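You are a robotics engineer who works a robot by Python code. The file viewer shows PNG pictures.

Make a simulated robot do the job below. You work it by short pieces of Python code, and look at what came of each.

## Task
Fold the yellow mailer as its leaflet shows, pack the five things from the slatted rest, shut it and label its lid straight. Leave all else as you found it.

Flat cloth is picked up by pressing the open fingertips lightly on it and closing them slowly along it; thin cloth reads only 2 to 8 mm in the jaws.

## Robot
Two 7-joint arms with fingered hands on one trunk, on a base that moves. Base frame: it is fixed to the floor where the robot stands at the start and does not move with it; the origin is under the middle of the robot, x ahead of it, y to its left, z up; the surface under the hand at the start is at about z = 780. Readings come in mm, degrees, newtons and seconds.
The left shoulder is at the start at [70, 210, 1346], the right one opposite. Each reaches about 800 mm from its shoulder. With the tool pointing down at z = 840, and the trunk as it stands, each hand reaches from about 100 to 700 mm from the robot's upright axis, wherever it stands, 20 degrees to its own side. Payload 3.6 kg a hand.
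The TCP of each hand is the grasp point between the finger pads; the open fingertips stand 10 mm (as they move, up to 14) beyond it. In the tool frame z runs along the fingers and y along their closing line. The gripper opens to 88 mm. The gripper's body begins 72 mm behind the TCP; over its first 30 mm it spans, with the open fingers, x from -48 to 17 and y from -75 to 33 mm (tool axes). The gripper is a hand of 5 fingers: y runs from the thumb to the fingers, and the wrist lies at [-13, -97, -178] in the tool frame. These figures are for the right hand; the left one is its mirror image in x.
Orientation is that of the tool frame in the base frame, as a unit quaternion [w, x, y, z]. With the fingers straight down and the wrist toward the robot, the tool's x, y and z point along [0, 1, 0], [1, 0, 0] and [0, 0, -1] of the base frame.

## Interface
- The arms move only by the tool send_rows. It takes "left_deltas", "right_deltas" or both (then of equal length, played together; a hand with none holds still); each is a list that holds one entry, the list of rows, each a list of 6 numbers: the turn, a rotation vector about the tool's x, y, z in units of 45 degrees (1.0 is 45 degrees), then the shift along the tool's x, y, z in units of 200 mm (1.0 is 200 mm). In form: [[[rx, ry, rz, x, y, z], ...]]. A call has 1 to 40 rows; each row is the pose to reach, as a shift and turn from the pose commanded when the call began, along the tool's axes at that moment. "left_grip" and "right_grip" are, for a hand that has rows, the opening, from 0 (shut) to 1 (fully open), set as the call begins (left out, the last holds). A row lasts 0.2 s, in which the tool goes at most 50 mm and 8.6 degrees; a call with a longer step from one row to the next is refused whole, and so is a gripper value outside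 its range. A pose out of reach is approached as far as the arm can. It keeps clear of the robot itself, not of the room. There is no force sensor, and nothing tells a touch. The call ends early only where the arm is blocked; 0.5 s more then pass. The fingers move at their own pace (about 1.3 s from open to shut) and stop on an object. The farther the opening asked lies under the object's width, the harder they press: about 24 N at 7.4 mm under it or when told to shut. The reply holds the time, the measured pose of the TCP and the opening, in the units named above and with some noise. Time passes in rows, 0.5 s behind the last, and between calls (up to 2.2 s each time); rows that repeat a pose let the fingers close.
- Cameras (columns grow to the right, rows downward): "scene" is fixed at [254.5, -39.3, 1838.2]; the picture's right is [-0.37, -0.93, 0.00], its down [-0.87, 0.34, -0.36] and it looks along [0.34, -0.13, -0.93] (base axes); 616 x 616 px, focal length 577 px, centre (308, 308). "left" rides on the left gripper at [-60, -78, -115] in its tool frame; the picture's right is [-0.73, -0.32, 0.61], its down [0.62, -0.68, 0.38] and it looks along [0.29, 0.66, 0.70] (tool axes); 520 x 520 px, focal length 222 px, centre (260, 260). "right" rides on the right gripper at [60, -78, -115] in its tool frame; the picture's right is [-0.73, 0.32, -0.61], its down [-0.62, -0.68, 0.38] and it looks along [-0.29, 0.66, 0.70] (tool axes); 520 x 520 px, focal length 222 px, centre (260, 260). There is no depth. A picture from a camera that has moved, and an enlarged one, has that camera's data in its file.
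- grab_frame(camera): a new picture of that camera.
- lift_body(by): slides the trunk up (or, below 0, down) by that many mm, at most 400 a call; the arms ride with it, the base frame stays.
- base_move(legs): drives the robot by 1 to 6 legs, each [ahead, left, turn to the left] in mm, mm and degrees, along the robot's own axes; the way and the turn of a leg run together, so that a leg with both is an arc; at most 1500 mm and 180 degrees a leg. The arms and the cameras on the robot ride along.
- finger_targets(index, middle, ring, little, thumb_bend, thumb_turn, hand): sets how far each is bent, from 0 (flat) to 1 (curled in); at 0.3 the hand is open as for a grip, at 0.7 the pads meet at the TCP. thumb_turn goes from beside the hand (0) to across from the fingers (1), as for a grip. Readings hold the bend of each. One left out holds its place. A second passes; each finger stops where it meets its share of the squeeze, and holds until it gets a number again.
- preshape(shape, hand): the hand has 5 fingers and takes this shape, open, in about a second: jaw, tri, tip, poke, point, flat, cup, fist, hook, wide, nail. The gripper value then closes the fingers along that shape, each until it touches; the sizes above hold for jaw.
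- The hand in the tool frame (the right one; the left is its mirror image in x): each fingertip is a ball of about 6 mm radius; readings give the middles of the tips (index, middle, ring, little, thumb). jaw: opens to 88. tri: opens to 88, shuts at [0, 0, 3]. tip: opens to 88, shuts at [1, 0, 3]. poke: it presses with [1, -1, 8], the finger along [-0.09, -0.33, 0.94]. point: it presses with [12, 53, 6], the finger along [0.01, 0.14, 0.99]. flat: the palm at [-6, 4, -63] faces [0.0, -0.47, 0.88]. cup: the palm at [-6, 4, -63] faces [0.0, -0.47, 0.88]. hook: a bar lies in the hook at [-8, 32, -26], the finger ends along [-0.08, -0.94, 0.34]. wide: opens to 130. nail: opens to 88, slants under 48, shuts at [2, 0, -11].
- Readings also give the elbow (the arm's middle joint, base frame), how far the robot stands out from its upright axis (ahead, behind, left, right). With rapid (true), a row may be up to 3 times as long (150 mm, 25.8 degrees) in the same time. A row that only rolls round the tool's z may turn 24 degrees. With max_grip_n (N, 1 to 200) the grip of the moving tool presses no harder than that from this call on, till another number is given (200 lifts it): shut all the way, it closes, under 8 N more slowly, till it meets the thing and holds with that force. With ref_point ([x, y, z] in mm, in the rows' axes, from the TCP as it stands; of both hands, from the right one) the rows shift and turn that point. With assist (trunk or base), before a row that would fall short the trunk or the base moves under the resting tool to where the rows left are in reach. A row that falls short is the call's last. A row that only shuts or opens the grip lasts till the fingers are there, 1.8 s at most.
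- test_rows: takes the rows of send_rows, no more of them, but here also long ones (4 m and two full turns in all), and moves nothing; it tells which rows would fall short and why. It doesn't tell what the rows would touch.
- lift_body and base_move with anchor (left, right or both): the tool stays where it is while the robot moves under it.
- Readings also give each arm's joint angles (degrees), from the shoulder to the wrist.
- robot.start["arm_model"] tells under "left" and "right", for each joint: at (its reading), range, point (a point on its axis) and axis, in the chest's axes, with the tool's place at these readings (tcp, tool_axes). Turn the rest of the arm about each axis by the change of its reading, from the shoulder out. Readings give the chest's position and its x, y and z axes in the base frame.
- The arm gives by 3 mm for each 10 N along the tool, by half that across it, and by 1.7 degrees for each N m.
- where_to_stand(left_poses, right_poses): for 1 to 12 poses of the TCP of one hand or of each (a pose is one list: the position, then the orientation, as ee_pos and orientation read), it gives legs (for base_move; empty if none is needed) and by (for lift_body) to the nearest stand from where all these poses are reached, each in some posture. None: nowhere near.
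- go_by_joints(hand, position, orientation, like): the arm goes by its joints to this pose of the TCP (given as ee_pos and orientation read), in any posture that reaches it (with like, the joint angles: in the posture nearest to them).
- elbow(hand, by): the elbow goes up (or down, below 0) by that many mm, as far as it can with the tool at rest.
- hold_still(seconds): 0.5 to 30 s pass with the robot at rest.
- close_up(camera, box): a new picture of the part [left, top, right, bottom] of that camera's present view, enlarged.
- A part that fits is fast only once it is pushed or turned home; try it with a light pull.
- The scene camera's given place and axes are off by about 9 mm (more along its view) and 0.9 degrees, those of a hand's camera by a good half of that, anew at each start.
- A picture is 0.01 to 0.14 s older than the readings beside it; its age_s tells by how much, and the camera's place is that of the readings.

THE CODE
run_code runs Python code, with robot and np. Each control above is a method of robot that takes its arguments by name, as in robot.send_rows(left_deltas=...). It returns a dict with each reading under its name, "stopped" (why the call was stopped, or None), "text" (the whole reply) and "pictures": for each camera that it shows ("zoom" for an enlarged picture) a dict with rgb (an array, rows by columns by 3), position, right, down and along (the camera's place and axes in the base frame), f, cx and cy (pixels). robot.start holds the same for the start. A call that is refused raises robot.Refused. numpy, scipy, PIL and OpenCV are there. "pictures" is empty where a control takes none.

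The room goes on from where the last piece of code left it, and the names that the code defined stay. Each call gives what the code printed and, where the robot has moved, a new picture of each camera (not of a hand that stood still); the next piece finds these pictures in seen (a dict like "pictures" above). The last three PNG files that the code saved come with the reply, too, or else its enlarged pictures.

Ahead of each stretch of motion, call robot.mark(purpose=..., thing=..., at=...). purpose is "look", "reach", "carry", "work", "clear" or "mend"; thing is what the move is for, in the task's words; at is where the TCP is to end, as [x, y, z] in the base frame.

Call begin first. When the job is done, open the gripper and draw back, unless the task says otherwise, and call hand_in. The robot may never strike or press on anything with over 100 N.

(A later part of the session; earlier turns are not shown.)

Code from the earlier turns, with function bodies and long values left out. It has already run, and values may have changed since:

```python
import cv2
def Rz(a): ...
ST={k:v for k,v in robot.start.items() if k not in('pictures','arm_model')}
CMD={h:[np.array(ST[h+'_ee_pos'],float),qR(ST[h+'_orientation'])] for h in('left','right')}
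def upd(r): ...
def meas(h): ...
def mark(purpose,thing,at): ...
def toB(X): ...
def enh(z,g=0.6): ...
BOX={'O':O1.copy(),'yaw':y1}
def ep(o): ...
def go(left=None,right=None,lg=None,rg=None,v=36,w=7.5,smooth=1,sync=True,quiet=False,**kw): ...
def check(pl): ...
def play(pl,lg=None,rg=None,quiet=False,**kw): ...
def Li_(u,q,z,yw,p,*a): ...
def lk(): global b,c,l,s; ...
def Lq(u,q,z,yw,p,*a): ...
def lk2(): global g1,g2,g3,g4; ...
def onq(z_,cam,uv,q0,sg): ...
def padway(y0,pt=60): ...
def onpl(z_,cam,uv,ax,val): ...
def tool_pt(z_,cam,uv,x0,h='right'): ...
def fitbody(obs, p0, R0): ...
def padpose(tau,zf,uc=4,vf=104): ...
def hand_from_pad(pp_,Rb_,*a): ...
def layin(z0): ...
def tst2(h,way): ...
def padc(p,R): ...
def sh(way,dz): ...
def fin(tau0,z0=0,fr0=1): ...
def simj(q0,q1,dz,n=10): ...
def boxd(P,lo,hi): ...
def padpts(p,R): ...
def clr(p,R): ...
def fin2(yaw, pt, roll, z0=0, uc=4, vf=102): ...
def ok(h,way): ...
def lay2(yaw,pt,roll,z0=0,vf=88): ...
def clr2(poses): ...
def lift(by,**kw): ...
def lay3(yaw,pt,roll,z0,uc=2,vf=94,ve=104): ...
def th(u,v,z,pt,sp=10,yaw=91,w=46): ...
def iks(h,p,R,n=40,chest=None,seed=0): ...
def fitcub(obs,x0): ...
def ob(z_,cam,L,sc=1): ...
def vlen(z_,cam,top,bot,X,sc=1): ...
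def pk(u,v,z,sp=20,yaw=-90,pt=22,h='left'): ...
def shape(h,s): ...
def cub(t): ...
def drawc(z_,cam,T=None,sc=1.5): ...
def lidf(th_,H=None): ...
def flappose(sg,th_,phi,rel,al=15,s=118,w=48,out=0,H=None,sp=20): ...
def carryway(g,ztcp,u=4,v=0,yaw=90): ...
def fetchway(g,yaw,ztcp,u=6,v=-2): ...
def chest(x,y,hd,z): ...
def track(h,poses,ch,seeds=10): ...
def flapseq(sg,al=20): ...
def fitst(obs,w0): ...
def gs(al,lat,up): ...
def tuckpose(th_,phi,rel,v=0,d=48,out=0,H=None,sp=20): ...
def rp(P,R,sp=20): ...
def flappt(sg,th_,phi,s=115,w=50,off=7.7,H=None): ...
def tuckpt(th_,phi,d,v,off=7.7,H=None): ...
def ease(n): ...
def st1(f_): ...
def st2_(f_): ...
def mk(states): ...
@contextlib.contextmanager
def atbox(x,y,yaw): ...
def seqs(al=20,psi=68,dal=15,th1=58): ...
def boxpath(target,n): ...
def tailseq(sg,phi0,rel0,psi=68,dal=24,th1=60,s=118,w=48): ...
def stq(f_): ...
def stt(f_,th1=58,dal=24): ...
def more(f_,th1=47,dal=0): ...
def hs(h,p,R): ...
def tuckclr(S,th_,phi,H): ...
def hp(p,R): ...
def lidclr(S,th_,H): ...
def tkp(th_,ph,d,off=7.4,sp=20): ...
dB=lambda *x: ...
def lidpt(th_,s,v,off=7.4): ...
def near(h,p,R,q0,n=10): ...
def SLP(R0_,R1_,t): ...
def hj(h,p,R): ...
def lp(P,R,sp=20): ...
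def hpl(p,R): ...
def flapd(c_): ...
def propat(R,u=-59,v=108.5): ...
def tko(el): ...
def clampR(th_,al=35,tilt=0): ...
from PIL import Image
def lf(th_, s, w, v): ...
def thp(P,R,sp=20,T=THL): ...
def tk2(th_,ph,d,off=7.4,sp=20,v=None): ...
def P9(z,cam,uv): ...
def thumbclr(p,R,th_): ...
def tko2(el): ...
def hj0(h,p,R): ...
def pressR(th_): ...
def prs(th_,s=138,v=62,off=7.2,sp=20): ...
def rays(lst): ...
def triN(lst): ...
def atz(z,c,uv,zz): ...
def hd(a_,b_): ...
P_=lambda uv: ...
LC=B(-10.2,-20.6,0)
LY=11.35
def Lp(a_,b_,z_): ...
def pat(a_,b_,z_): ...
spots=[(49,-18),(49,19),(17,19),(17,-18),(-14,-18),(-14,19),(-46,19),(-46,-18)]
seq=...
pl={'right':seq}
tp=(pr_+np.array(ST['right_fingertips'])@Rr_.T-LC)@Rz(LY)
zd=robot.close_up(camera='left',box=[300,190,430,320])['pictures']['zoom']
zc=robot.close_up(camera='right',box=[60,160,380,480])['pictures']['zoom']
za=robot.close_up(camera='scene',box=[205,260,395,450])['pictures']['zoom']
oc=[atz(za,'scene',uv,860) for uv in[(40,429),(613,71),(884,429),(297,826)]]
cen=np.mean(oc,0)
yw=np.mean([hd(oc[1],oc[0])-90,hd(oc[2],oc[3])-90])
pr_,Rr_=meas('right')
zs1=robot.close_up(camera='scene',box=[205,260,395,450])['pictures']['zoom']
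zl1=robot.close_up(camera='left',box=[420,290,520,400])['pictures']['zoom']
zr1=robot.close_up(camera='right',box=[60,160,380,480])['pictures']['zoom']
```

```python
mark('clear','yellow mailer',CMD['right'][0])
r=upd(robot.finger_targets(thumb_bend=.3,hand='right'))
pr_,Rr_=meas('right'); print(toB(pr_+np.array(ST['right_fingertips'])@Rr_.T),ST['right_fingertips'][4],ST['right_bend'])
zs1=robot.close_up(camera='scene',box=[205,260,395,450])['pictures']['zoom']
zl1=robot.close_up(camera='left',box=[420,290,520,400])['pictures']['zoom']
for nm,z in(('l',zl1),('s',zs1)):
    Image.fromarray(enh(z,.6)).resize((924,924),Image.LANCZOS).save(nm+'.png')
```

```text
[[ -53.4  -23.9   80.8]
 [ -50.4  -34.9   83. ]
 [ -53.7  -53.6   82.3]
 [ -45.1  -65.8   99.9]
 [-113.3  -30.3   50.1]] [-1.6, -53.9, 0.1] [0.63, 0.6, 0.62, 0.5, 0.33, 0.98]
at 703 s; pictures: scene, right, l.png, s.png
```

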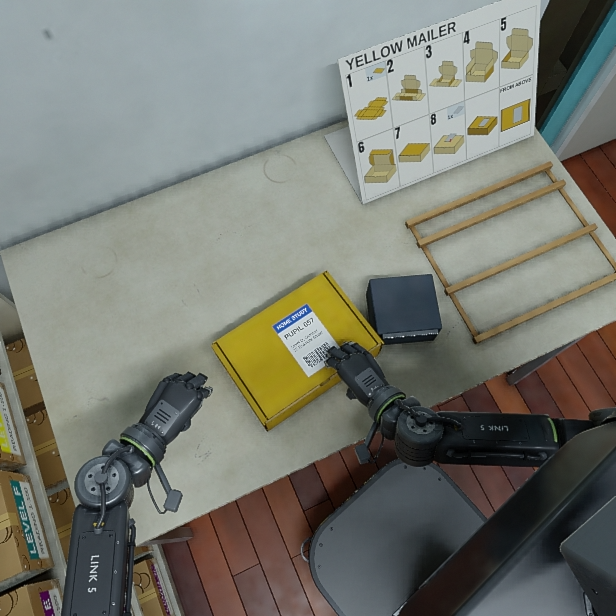

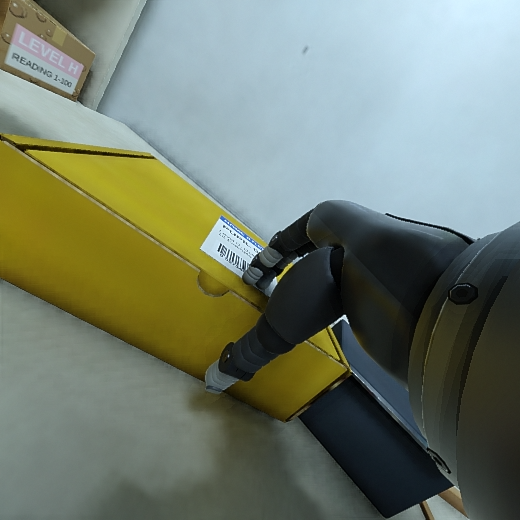

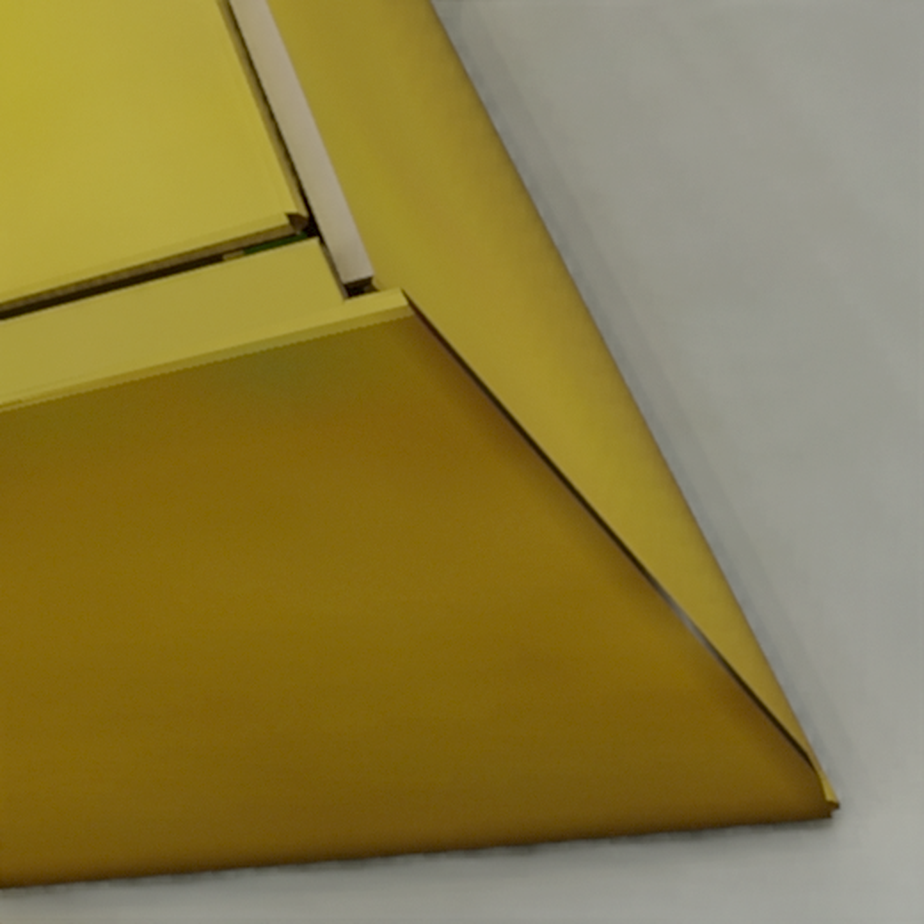

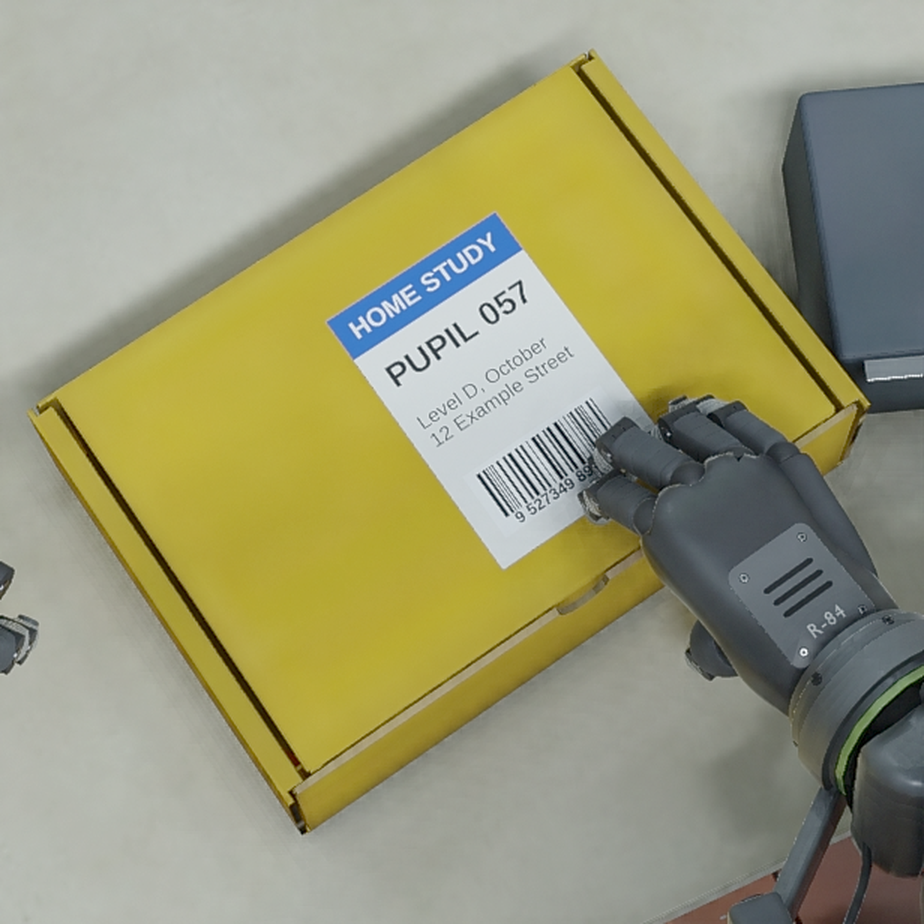

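```python
p0,R0c=CMD['right']
w1=[(p0+dB(-2,0,22),R0c,12)]
w2=[(p0+dB(-30,-20,70),R0c,34),(p0+dB(-62,-55,125),R0c,34)]
print(ok('right',w1+w2))
mark('clear','yellow mailer',w2[-1][0])
r=go(right=w1)
r=go(right=w2,rg=1.0)
shape('left','jaw')
zs1=robot.close_up(camera='scene',box=[205,260,395,450])['pictures']['zoom']
zl1=robot.close_up(camera='left',box=[280,170,520,410])['pictures']['zoom']
zr1=robot.grab_frame(camera='right')['pictures']['right']
for nm,z in(('l',zl1),('r',zr1),('s',zs1)):
    Image.fromarray(enh(z,.7)).resize((924,924),Image.LANCZOS).save(nm+'.png')
print(ST['right_width'],ST['left_width'])
```

```text
OK
right at [ 465.  -182.   876.7] err [-0.5 -0.4  0.1] 0.1 deg w 51.3 q [-12.  16. -45. 111. -57. -55.  75.] elbow [ 176. -508. 1003.]
t 703.8 chest [65.6, -252.2, 1301.8]
right at [ 418.7 -249.2  980. ] err [ 0.8 -1.5  0.4] 0.1 deg w 81.7 q [-23.  27. -44. 141. -52. -65.  63.] elbow [ 149. -579. 1034.]
t 705.3 chest [65.5, -252.2, 1301.2]
left jaw None 80.5 [[-5.2, 46.7, 3.6], [9.5, 43.9, 4.4], [23.1, 43.6, 1.0], [37.0, 39.5, -11.1], [-1.1, -47.2, 2.7]]
81.7 80.5
at 707 s; pictures: scene, right, left, l.png, r.png, s.png
```

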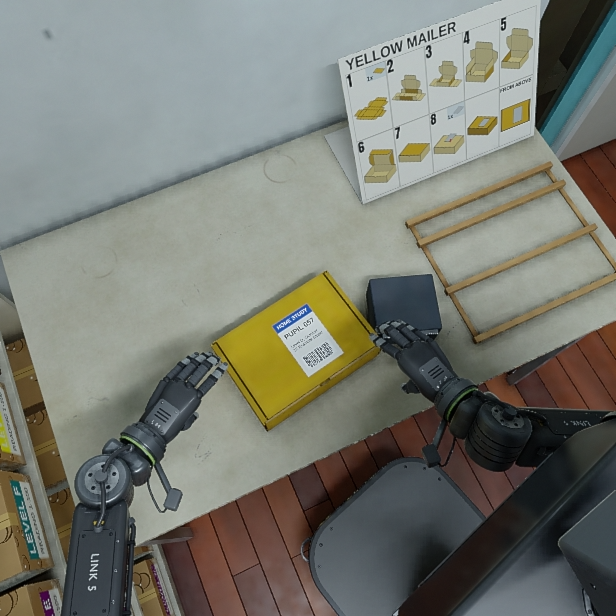

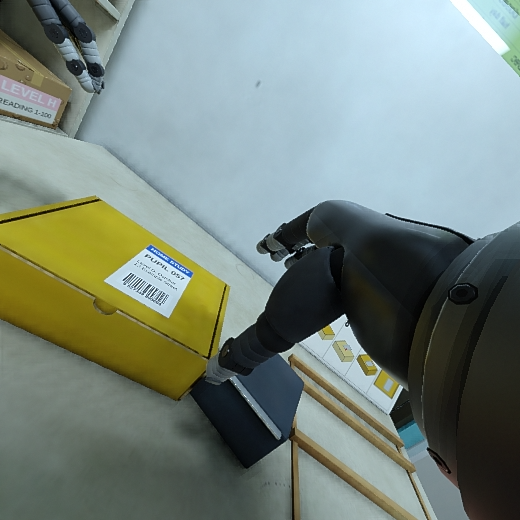

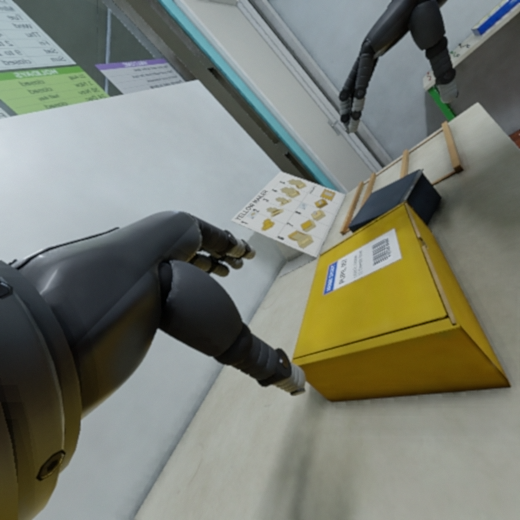

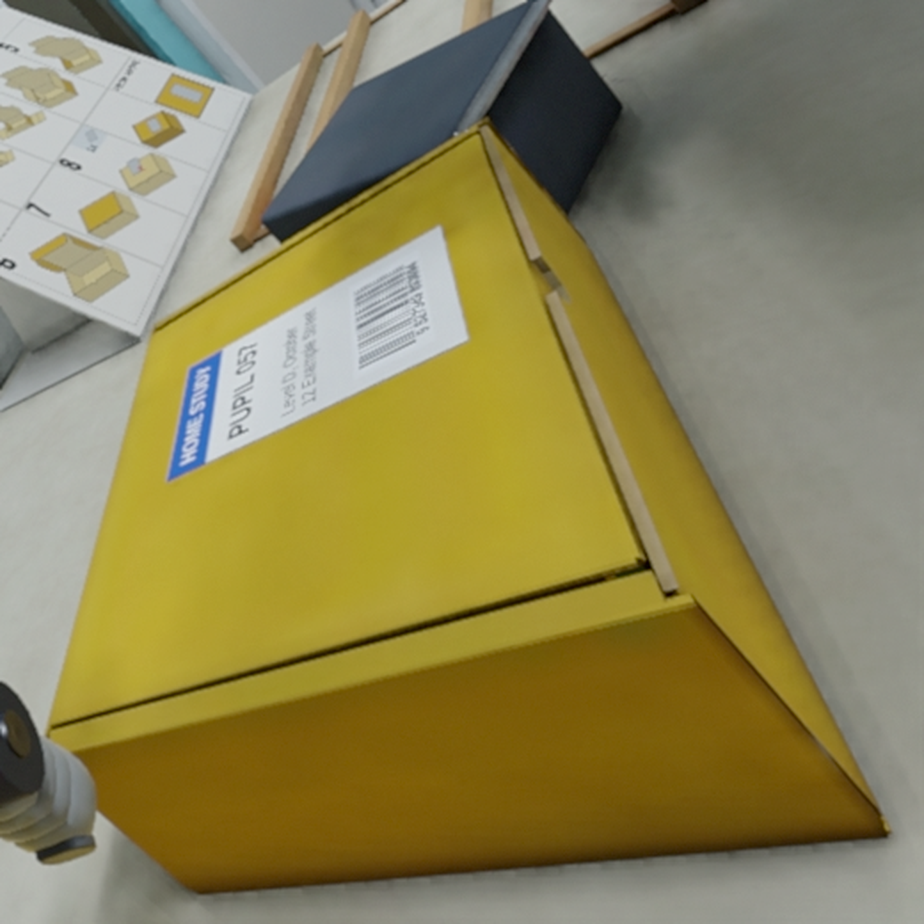

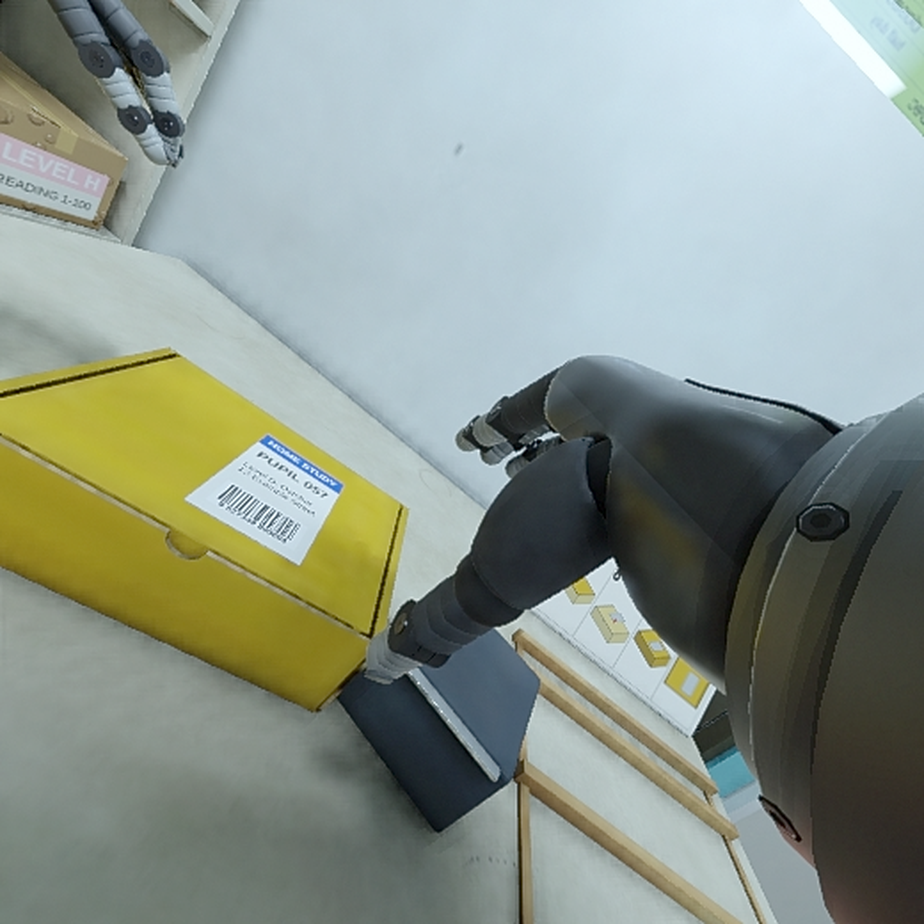

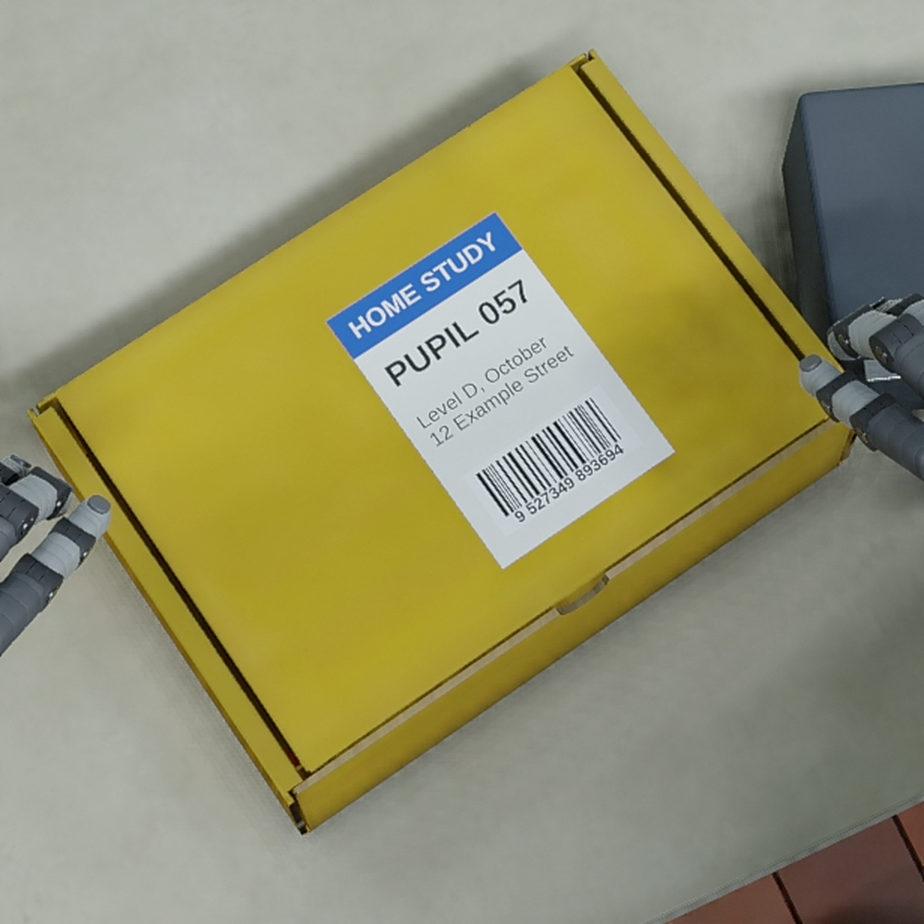

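```python
r=upd(robot.hold_still(seconds=3))
zs2=robot.close_up(camera='scene',box=[205,260,395,450])['pictures']['zoom']
print('change in 3 s',np.abs(cv2.GaussianBlur(zs2['rgb'],(5,5),0).astype(int)-cv2.GaussianBlur(zs1['rgb'],(5,5),0)).max(2)[:,80:500].max())
P_=lambda uv: atz(zs2,'scene',uv,859)
L=[P_(uv) for uv in[(326,320),(496,211),(676,453),(502,570)]]
oc=[P_(uv) for uv in[(27,411),(594,49),(286,807)]]
yb=(hd(oc[1],oc[0])-90+hd(oc[2],oc[0]))/2; yl=np.mean([hd(L[1],L[0])-90,hd(L[2],L[3])-90,hd(L[3],L[0]),hd(L[2],L[1])])
print('box yaw %.1f label yaw %.1f'%(yb,yl),'label centre in box',(np.mean(L,0)-(oc[1]+oc[2])/2)@Rz(yb))
now=robot.grab_frame(camera='scene')['pictures']['scene']['rgb']; s0=robot.start['pictures']['scene']['rgb']
Image.fromarray(np.hstack([s0,now])).save('s.png')
Image.fromarray((s0//2+now//2)).resize((924,924),Image.LANCZOS).save('l.png')
```

```text
change in 3 s 5
box yaw 12.1 label yaw 12.1 label centre in box [ -3.4 -20.4   0. ]
at 712 s; pictures: scene, s.png, l.png
```

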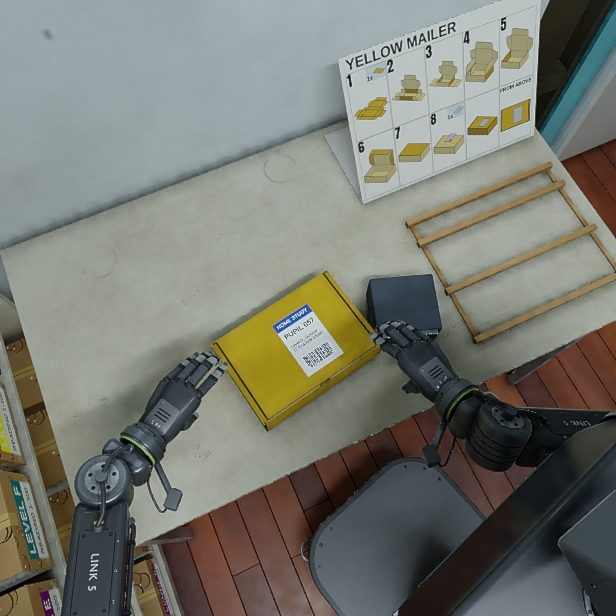

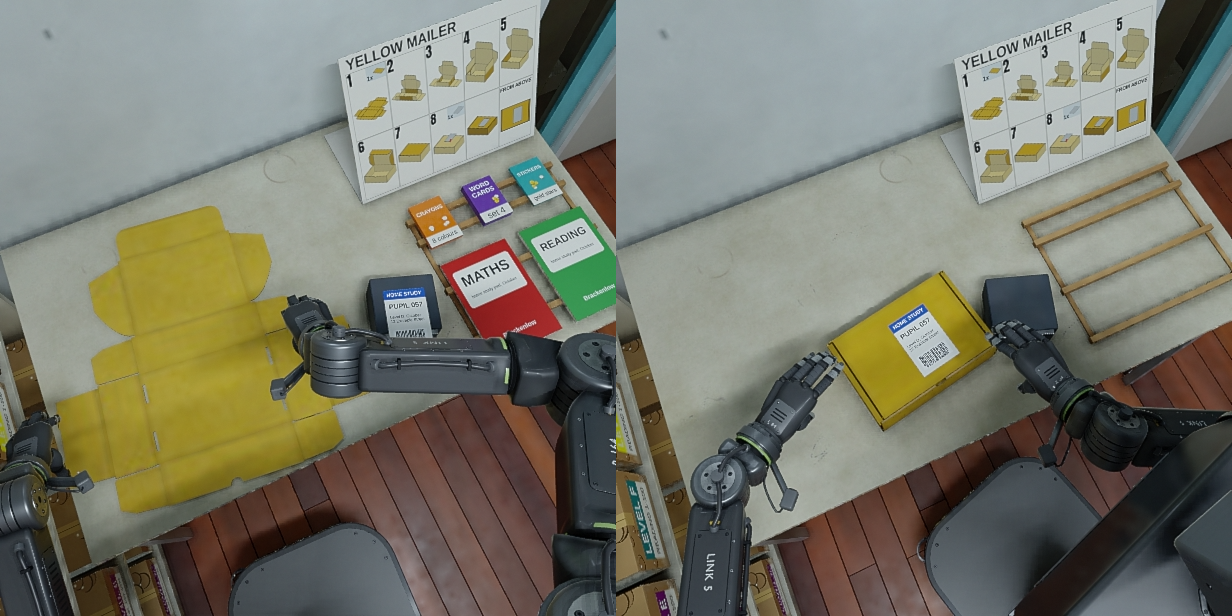

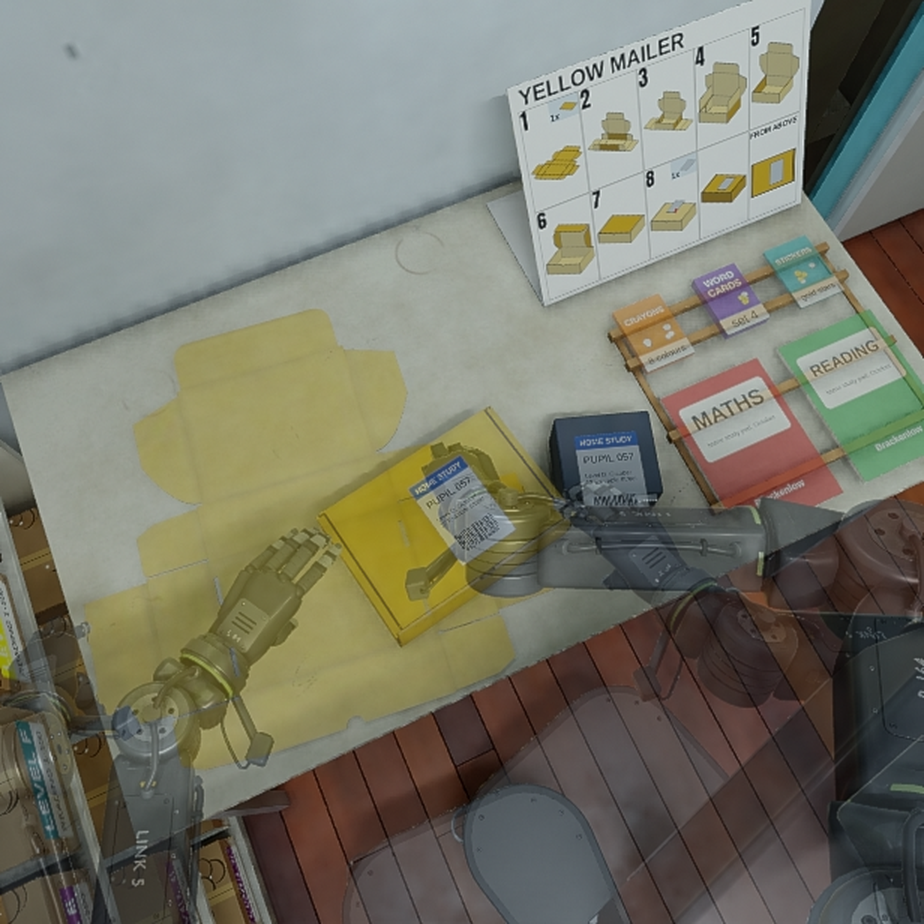

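Request:
hand_in()

```text
Handed in.
```

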